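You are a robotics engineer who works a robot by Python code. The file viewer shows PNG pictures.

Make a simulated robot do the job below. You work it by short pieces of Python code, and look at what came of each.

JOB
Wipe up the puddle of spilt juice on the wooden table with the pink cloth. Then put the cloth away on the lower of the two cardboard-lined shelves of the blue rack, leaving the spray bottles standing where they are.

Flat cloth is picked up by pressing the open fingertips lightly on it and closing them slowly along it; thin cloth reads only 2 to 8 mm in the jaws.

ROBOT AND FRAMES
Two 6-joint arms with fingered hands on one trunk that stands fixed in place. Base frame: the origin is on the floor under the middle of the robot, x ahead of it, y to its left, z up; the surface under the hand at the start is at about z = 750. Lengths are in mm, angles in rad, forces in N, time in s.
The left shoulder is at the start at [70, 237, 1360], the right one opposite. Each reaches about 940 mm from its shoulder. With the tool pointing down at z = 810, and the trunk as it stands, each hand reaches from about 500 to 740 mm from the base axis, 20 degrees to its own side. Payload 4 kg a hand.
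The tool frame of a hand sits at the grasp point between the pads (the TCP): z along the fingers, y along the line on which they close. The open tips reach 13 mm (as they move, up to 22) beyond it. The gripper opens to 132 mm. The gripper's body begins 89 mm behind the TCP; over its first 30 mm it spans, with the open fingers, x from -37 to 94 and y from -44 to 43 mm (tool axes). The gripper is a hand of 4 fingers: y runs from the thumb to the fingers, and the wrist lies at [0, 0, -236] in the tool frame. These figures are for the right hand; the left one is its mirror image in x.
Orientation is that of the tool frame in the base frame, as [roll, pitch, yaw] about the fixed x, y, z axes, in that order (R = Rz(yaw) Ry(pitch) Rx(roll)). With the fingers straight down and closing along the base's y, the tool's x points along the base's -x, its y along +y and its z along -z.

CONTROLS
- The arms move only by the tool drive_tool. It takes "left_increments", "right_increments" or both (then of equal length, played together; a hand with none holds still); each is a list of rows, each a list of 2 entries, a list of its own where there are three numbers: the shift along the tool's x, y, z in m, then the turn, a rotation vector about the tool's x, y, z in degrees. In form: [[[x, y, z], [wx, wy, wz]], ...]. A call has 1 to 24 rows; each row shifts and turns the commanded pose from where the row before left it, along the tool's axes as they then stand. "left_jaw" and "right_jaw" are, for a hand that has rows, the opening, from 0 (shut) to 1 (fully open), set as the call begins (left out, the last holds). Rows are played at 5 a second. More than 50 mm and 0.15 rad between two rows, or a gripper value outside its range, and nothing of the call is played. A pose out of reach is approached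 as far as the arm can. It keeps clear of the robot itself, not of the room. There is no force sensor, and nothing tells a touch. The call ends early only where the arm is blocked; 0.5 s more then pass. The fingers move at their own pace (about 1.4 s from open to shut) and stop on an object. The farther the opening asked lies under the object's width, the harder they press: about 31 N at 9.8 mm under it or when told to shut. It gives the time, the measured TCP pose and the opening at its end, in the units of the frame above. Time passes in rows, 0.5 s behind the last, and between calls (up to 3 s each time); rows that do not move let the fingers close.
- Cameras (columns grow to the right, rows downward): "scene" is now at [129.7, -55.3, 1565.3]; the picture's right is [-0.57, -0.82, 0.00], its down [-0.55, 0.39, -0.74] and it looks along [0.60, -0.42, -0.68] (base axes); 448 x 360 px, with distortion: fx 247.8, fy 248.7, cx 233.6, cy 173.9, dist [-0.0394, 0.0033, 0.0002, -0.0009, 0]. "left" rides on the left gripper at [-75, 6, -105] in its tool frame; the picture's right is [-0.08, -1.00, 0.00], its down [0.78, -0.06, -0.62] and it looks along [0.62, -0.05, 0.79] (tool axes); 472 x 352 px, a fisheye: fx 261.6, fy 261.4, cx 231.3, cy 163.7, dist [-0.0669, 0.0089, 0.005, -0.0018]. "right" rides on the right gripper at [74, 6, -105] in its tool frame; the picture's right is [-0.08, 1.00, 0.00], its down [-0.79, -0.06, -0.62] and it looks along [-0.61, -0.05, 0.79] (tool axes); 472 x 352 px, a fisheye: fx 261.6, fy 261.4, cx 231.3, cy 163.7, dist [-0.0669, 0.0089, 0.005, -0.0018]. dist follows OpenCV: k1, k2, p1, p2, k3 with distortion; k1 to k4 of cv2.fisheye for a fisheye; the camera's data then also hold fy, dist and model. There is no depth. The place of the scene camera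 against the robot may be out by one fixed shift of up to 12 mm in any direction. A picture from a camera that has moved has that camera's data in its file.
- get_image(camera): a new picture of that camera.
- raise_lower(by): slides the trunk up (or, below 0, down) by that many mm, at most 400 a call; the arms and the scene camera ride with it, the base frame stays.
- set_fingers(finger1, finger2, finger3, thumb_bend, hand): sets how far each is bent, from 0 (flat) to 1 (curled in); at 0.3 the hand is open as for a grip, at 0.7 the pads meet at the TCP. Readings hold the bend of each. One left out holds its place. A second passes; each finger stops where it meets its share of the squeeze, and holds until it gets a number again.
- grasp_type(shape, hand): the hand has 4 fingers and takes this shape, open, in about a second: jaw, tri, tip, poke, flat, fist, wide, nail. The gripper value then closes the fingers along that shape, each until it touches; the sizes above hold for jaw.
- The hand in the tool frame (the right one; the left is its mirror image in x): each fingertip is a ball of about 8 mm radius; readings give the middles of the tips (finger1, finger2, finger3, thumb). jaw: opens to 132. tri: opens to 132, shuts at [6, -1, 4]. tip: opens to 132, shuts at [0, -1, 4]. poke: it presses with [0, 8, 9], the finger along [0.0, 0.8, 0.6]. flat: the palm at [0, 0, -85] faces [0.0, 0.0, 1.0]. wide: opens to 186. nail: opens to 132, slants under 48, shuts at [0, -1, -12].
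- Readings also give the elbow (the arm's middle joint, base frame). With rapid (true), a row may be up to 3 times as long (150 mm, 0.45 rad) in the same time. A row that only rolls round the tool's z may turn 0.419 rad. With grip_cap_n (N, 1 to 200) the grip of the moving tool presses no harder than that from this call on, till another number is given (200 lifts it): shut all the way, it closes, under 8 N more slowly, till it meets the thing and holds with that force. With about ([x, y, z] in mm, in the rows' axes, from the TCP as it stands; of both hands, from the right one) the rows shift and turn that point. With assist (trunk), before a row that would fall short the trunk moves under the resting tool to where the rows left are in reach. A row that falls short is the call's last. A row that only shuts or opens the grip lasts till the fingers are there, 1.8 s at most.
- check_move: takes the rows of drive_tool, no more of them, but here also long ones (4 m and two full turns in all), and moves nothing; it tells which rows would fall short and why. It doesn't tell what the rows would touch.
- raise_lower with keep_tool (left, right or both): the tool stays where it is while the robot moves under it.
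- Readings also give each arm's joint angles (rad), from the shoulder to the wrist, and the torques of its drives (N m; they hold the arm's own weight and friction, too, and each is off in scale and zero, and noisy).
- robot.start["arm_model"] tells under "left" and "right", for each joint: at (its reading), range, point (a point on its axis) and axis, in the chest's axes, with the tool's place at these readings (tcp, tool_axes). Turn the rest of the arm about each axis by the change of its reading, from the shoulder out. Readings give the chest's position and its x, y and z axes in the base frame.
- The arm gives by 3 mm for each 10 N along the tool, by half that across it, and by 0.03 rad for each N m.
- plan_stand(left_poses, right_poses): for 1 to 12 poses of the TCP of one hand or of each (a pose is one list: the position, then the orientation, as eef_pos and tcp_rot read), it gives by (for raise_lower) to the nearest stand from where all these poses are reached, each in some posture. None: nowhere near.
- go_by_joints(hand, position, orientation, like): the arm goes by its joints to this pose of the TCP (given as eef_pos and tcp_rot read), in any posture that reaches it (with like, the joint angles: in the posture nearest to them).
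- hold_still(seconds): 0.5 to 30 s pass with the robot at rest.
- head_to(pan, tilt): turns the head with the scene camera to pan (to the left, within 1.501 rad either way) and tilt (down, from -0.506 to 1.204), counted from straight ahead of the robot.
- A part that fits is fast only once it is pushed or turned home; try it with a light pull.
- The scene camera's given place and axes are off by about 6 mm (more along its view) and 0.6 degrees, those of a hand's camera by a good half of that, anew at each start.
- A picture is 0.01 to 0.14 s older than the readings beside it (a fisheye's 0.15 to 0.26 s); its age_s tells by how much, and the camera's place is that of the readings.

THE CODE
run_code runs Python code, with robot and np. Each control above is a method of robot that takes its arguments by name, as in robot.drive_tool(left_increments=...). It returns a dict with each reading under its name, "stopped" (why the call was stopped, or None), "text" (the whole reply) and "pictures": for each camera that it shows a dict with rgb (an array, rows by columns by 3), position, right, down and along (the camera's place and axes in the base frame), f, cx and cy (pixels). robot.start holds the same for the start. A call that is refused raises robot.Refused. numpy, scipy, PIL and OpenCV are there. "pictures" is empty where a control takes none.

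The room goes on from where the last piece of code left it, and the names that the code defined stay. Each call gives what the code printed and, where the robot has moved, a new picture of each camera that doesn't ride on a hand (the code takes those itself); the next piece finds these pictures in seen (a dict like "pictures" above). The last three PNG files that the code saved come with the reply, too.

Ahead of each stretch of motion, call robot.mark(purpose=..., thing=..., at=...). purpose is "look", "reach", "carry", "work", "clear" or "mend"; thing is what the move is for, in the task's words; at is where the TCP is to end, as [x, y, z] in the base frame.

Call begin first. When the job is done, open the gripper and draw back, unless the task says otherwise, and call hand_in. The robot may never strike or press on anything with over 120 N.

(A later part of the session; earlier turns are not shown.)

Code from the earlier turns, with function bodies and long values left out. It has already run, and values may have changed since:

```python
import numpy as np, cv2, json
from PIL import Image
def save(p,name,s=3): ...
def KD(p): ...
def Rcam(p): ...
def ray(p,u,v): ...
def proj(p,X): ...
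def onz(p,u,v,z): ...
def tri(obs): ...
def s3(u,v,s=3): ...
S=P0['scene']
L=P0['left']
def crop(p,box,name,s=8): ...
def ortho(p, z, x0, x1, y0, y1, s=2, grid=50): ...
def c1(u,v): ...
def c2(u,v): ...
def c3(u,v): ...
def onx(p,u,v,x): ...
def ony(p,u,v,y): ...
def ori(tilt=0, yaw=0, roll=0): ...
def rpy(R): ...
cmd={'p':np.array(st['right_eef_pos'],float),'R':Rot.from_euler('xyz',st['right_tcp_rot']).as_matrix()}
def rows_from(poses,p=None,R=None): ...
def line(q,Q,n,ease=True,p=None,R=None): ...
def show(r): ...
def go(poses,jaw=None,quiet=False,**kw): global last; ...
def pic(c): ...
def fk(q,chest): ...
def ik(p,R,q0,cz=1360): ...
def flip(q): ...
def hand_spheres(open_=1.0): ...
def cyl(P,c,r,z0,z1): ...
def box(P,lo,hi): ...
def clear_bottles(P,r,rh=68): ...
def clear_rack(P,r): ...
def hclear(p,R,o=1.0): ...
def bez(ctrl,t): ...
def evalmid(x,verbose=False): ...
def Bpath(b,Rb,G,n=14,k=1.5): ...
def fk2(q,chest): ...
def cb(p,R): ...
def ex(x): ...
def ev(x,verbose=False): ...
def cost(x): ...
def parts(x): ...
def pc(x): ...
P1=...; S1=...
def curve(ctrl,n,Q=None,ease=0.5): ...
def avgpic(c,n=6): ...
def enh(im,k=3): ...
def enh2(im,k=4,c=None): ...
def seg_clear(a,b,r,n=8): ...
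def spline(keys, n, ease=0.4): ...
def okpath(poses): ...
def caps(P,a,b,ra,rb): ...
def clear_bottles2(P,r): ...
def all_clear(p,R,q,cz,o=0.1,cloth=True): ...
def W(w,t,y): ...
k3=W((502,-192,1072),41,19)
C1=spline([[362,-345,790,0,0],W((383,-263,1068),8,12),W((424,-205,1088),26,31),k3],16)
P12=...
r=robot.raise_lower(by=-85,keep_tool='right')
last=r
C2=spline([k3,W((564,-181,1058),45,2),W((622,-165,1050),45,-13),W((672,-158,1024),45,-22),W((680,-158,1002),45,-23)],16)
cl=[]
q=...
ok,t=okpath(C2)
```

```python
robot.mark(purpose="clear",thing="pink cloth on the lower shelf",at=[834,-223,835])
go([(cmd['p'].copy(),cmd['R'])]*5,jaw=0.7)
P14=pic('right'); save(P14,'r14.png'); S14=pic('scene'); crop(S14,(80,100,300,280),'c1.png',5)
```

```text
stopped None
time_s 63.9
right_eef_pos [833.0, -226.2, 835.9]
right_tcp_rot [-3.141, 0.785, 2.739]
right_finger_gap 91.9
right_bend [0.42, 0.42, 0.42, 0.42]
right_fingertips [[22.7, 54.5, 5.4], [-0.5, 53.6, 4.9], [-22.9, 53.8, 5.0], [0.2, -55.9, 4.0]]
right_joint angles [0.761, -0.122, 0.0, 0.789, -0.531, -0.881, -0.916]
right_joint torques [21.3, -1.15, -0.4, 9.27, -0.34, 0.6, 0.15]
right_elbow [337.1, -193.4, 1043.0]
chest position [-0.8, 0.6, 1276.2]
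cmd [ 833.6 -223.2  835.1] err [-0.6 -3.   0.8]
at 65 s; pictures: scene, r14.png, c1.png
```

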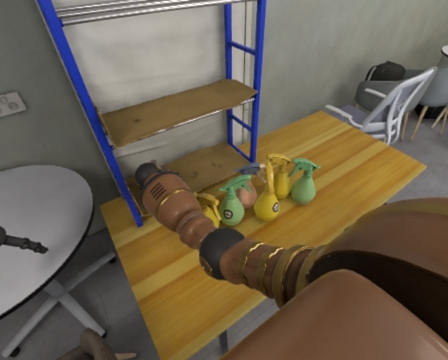

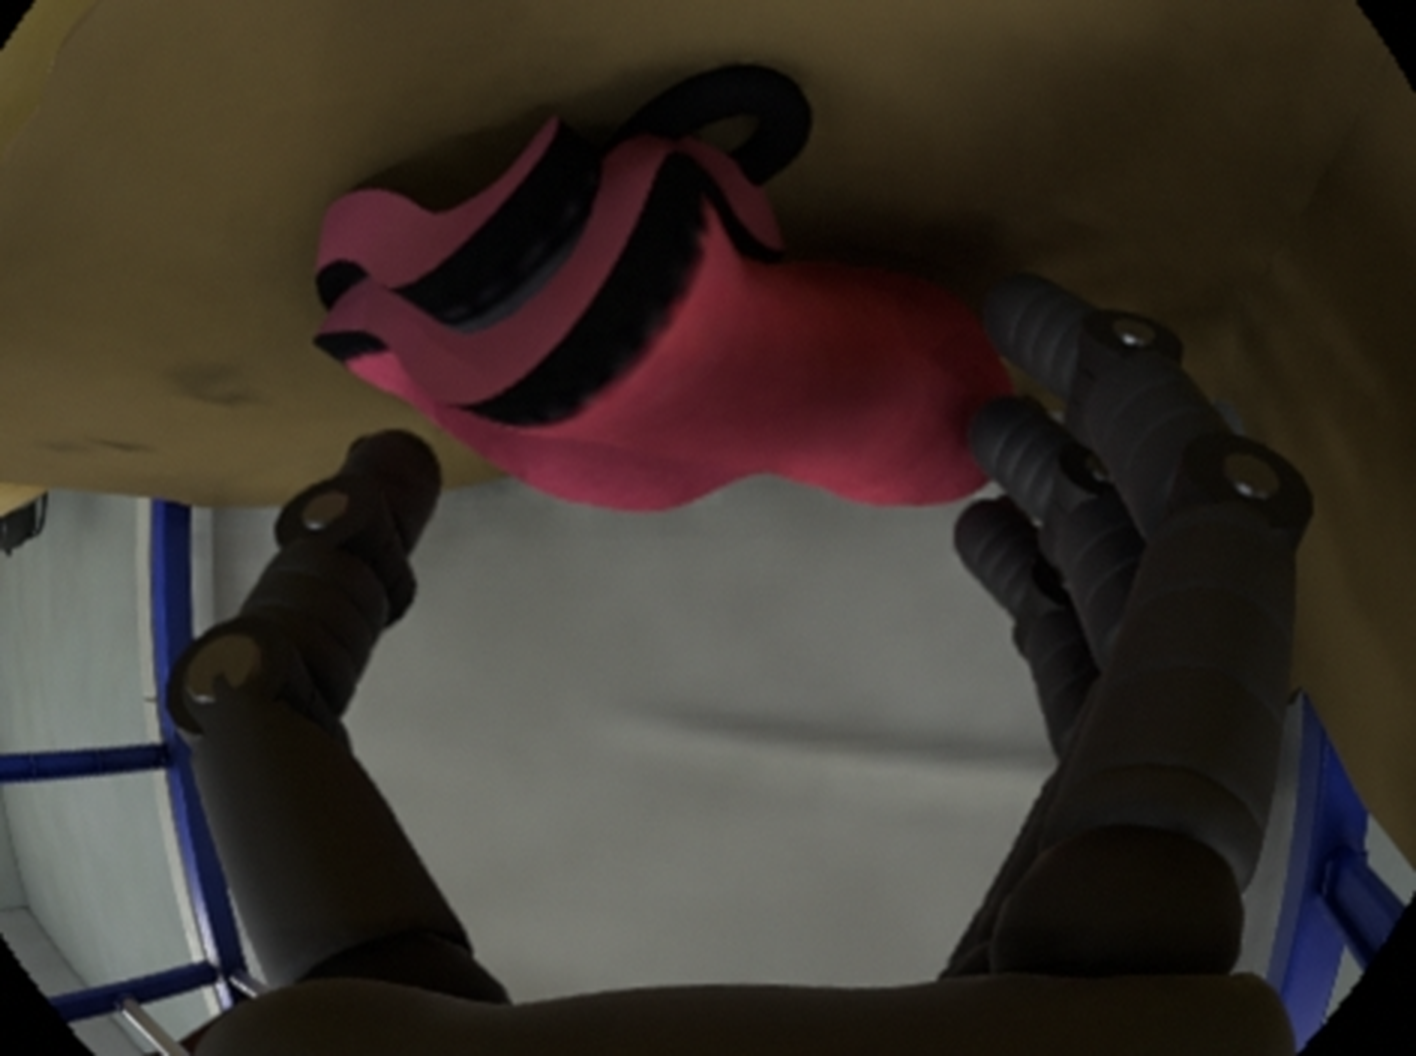

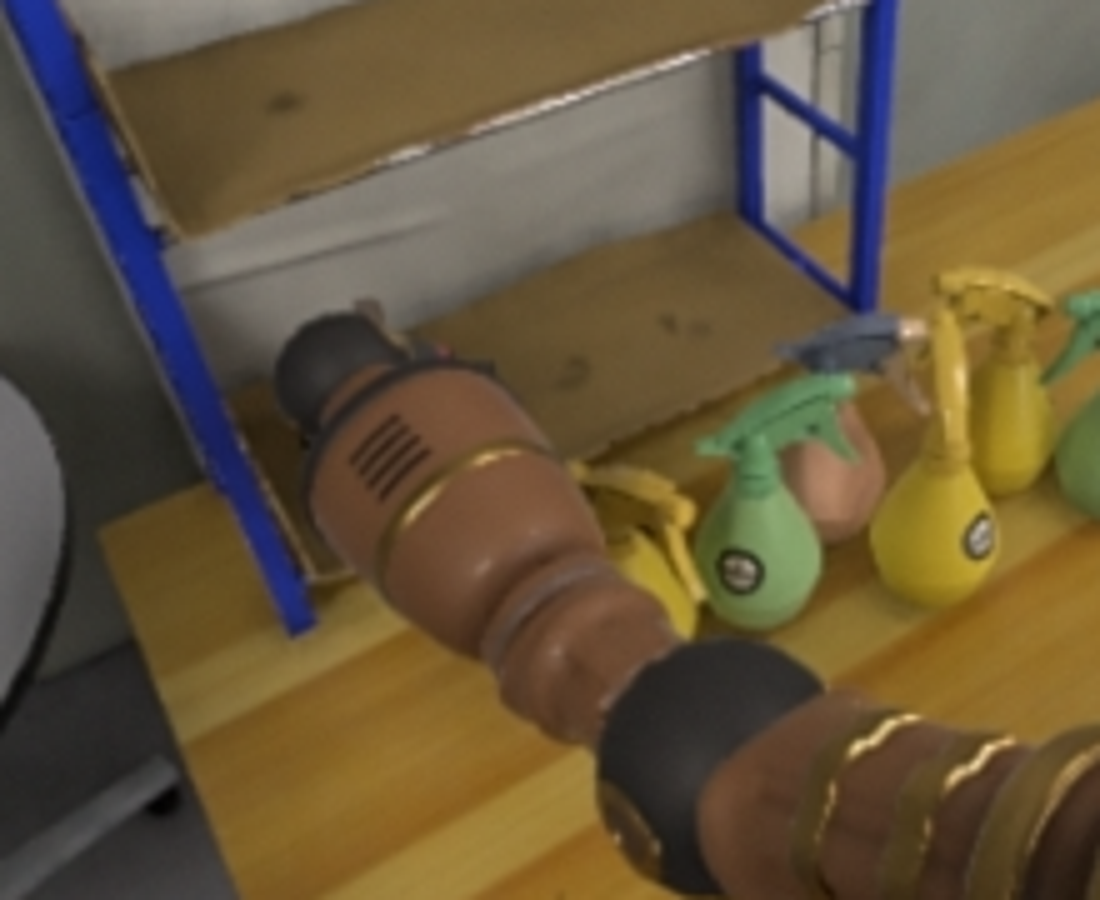

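```python
def clear_rack(P,r):
    return min((box(P,lo,hi)-r).min() for lo,hi in [((743,-97,750),(960,-66,1430)),((745,-610,750),(960,-575,1430)),((745,-590,1076),(960,-90,1120))])
k0=list(cmd['p'])+[45,-23]
C3=spline([k0,W((664,-159,1036),45,-23),W((612,-168,1066),45,-15),W((555,-183,1082),44,-2),W((505,-192,1090),42,13)],14)
q=last['right_joint angles']
for p,R in C3:
    q,e,pts=ik(p,R,q,1276); print(p.round(),q.round(2),round(e,1),all_clear(p,R,q,1276,o=0.7,cloth=False))
print(okpath(C3)[1])
```

```text
[ 828. -224.  850.] [ 0.75 -0.13  0.    0.86 -0.52 -0.93 -0.95] 0.0 (64, 39, 27, 27)
[ 820. -224.  865.] [ 0.71 -0.13  0.    0.96 -0.5  -0.99 -0.99] 0.0 (69, 42, 42, 42)
[ 810. -223.  877.] [ 0.67 -0.14  0.    1.06 -0.48 -1.04 -1.04] 0.0 (65, 43, 54, 54)
[ 796. -220.  888.] [ 0.62 -0.14  0.    1.18 -0.44 -1.08 -1.12] 0.0 (59, 40, 65, 65)
[ 781. -214.  896.] [ 0.56 -0.15  0.    1.3  -0.39 -1.12 -1.22] 0.0 (53, 36, 73, 73)
[ 765. -208.  902.] [ 0.51 -0.15  0.    1.4  -0.34 -1.15 -1.3 ] 0.0 (48, 33, 79, 79)
[ 749. -202.  907.] [ 0.47 -0.15  0.    1.49 -0.28 -1.19 -1.39] 0.0 (46, 34, 84, 84)
[ 733. -195.  910.] [ 0.43 -0.15  0.    1.57 -0.22 -1.22 -1.48] 0.0 (39, 30, 90, 90)
[ 718. -188.  912.] [ 0.39 -0.14  0.    1.63 -0.16 -1.26 -1.55] 0.0 (31, 28, 98, 98)
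[ 704. -181.  913.] [ 0.36 -0.14  0.    1.69 -0.11 -1.29 -1.62] 0.0 (25, 26, 107, 107)
[ 690. -174.  914.] [ 0.33 -0.14  0.    1.74 -0.07 -1.32 -1.68] 0.0 (21, 33, 117, 117)
[ 678. -168.  914.] [ 0.31 -0.14  0.    1.78 -0.03 -1.35 -1.73] 0.0 (20, 45, 122, 122)
[ 667. -162.  915.] [ 0.29 -0.14  0.    1.81 -0.   -1.37 -1.77] 0.0 (21, 56, 126, 126)
[ 659. -156.  915.] [ 0.27 -0.15  0.    1.83  0.02 -1.39 -1.81] 0.0 (23, 66, 130, 130)
every row is in reach
right fingertips at the last pose, as now bent (base frame): [[633.0, -109.0, 896.0], [649.0, -105.0, 912.0], [666.0, -101.0, 927.0], [673.0, -212.0, 912.0]]
at 68 s; pictures: scene
```

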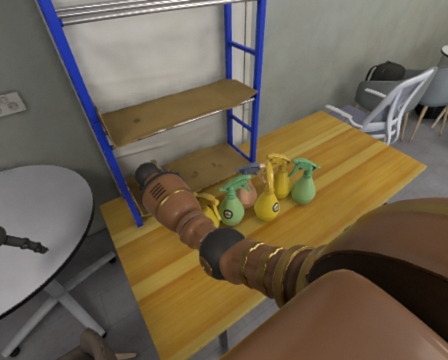

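```python
C3=spline([k0,W((662,-159,1038),45,-23),W((610,-167,1078),45,-15),W((555,-182,1106),44,-1),W((503,-192,1116),42,17)],14)
q=last['right_joint angles']; cl=[]
for p,R in C3:
    q,e,pts=ik(p,R,q,1276); cl.append(all_clear(p,R,q,1276,o=0.7,cloth=False)[:2])
print(cl)
ok,t=okpath(C3); print(t)
if ok and np.min(cl)>=22:
    robot.mark(purpose="clear",thing="pink cloth on the lower shelf",at=C3[-1][0].round().tolist())
    go(C3)
    P15=pic('right'); save(P15,'r15.png'); S15=avgpic('scene',4); save(S15,'s15.png'); crop(S15,(80,100,340,280),'c1.png',5)
```

```text
[(65, 39), (68, 43), (64, 42), (60, 40), (55, 35), (53, 32), (55, 31), (51, 28), (46, 23), (43, 24), (42, 36), (43, 50), (45, 64), (48, 75)]
every row is in reach
right fingertips at the last pose, as now bent (base frame): [[624.0, -100.0, 922.0], [641.0, -95.0, 938.0], [657.0, -90.0, 953.0], [672.0, -201.0, 938.0]]
stopped None
time_s 74.2
right_eef_pos [652.4, -147.8, 941.1]
right_tcp_rot [-3.14, 0.731, -2.846]
right_finger_gap 91.9
right_bend [0.42, 0.42, 0.42, 0.42]
right_fingertips [[22.7, 54.5, 5.4], [-0.5, 53.6, 4.9], [-22.9, 53.8, 5.0], [0.2, -55.9, 4.0]]
right_joint angles [0.297, -0.154, 0.0, 1.888, 0.054, -1.484, -1.861]
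right_joint torques [13.76, -1.53, -0.44, 8.17, 0.32, 0.78, 0.13]
right_elbow [203.2, -181.1, 943.1]
chest position [-1.0, 0.7, 1276.2]
cmd [ 654.  -145.8  940.6] err [-1.6 -2.   0.5]
at 74 s; pictures: scene, r15.png, s15.png, c1.png
```

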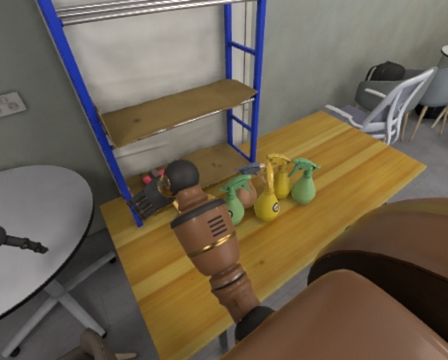

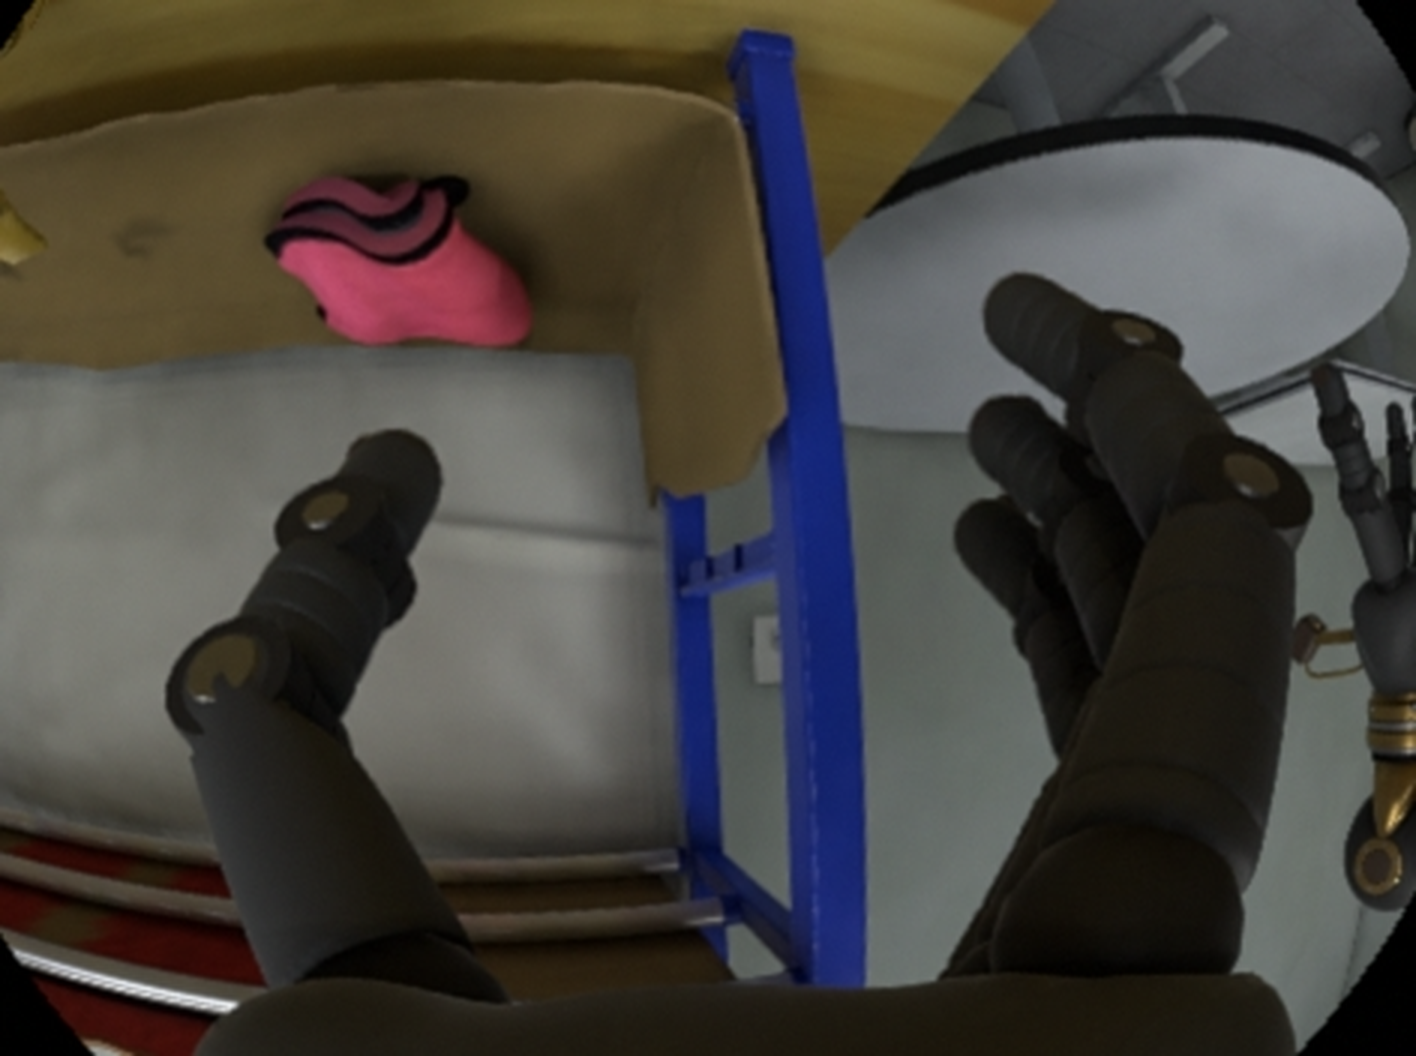

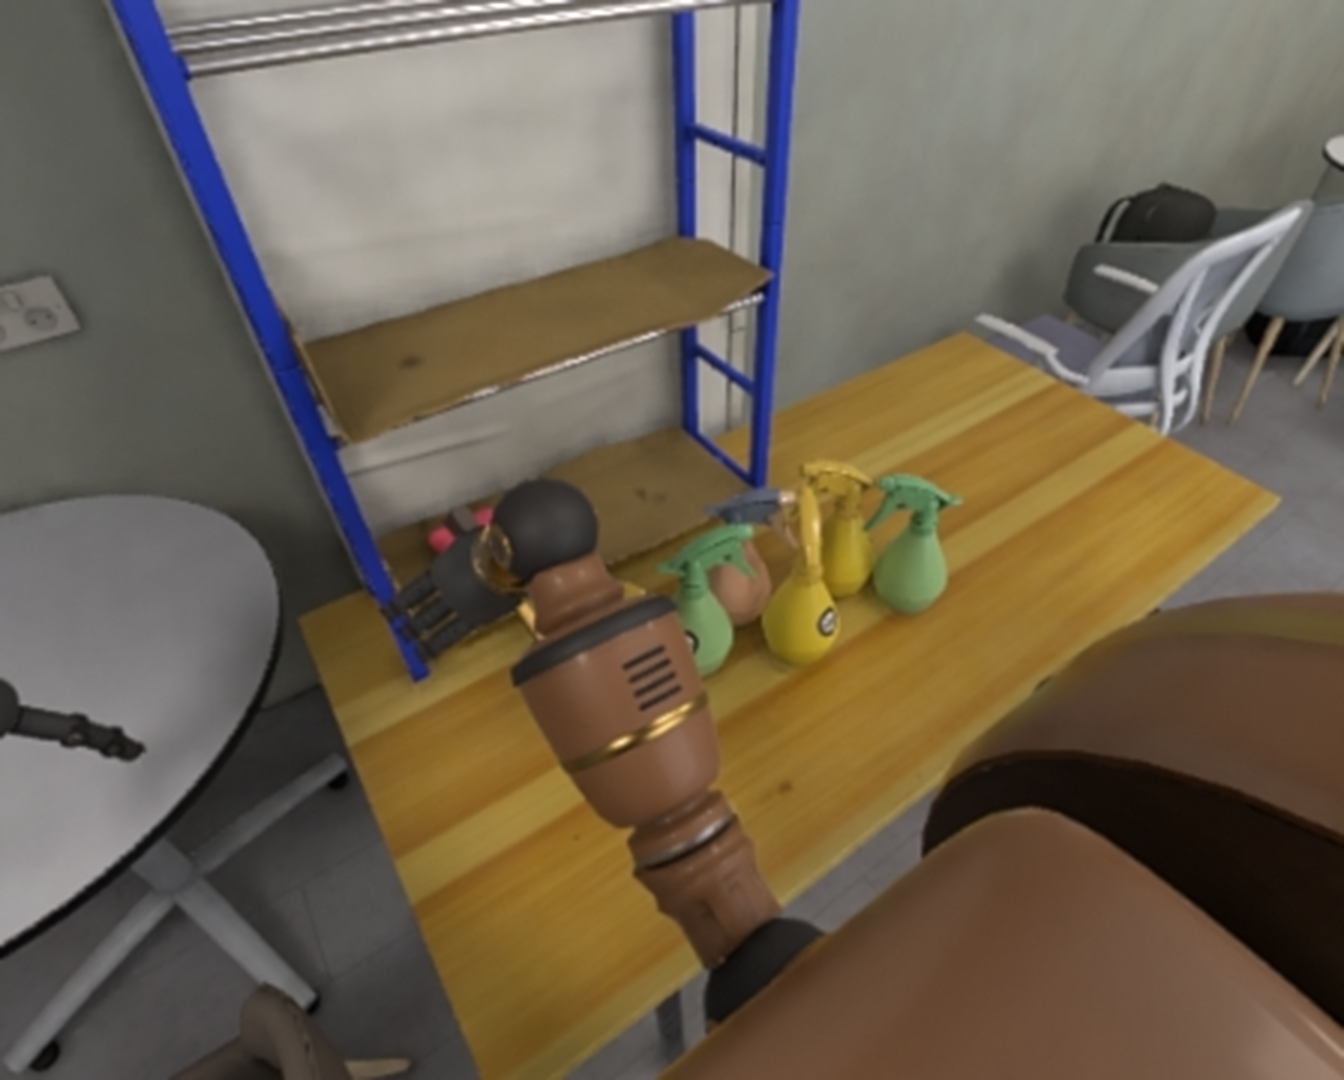

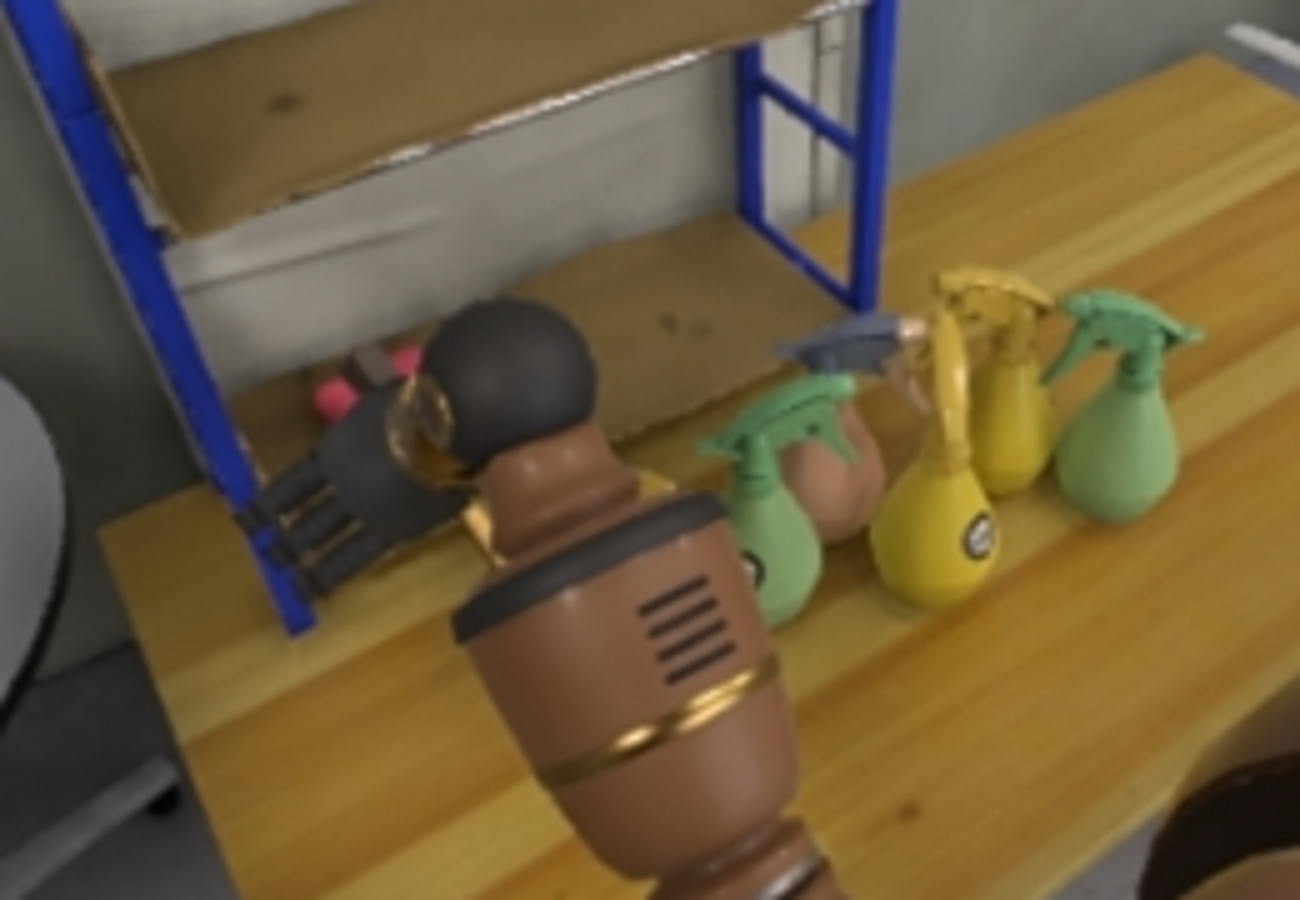

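```python
print('expected tail px (x3):',(proj(P15,[636.6,-257.9,909.3])*3).round())
print('cloth extent',[onz(P15,*s3(*uv),z).round() for uv,z in (((350,178),797),((268,240),815),((528,325),812),((375,344),825))])
L15=pic('left')
a=Image.fromarray(L['rgb']).resize((708,528),Image.LANCZOS); b=Image.fromarray(L15['rgb']).resize((708,528),Image.LANCZOS)
Image.fromarray(np.hstack([np.array(a),np.array(b)])).save('l.png')
print('y1 body expected in left now (x1.5)',(proj(L15,[602,-268,790])*1.5).round(),'before',(proj(L,[602,-268,790])*1.5).round())
S16=avgpic('scene',8); a=ortho(S16,750,290,480,-800,-320,s=2.6)
Image.fromarray(np.vstack([a,enh2(a)])).save('o1.png')
P16=pic('right'); print('cloth still:',np.abs(P16['rgb'][50:125,80:185].astype(float)-P15['rgb'][50:125,80:185]).mean())
```

```text
expected tail px (x3): [[ 77. 253.]]
cloth extent [array([ 791., -246.,  797.]), array([ 807., -282.,  815.]), array([ 911., -168.,  812.]), array([ 904., -247.,  825.])]
y1 body expected in left now (x1.5) [[731. 275.]] before [[699. 237.]]
cloth still: 2.013925925925926
at 74 s; pictures: l.png, o1.png
```

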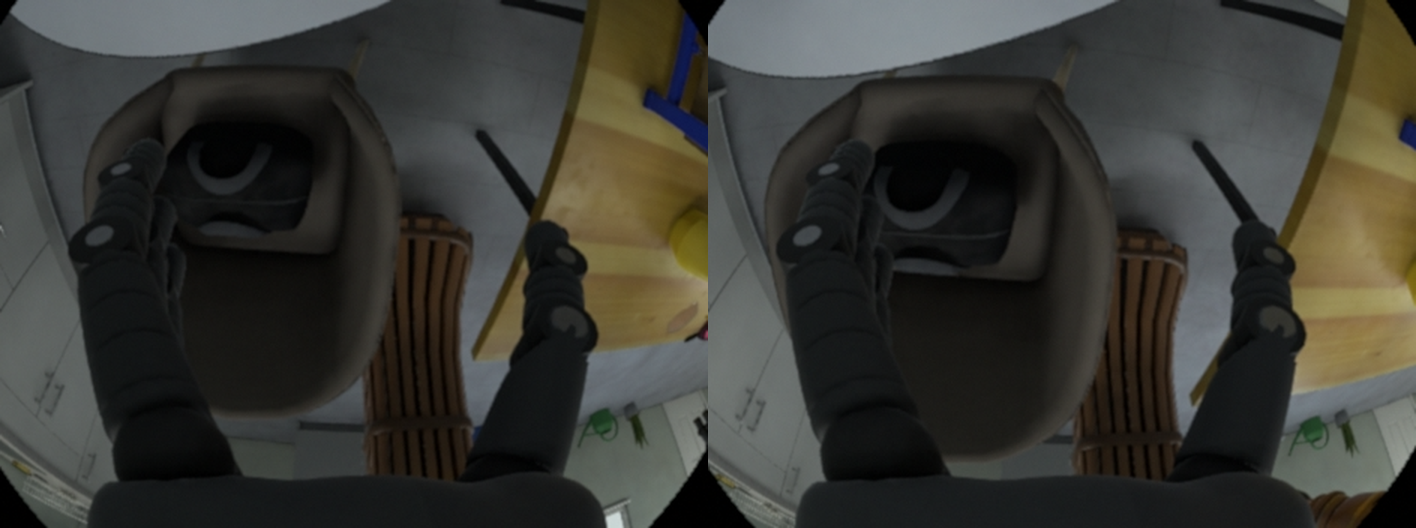

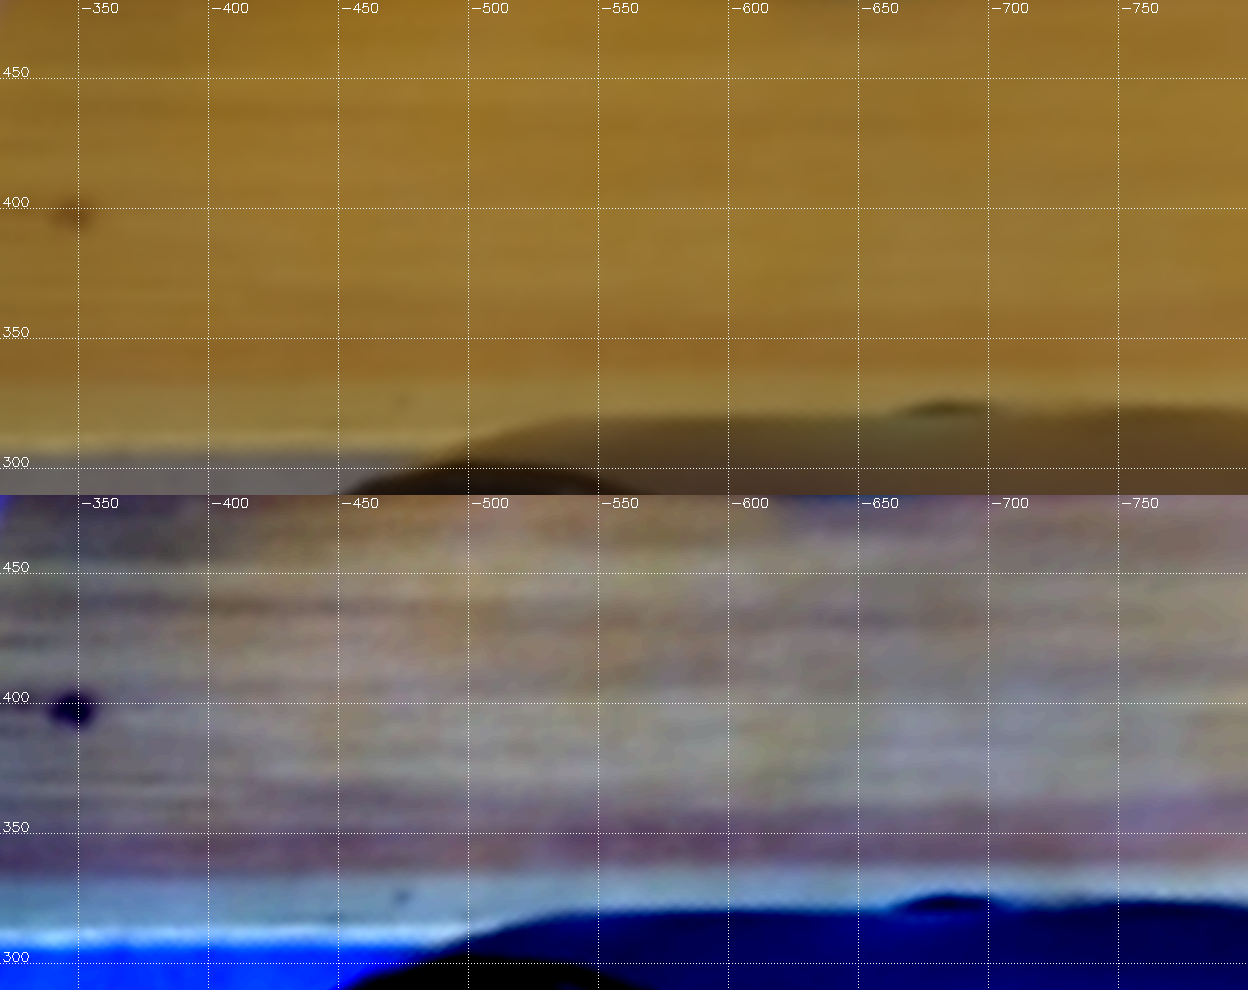

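Request:
hand_in()

```text
Handed in.
```

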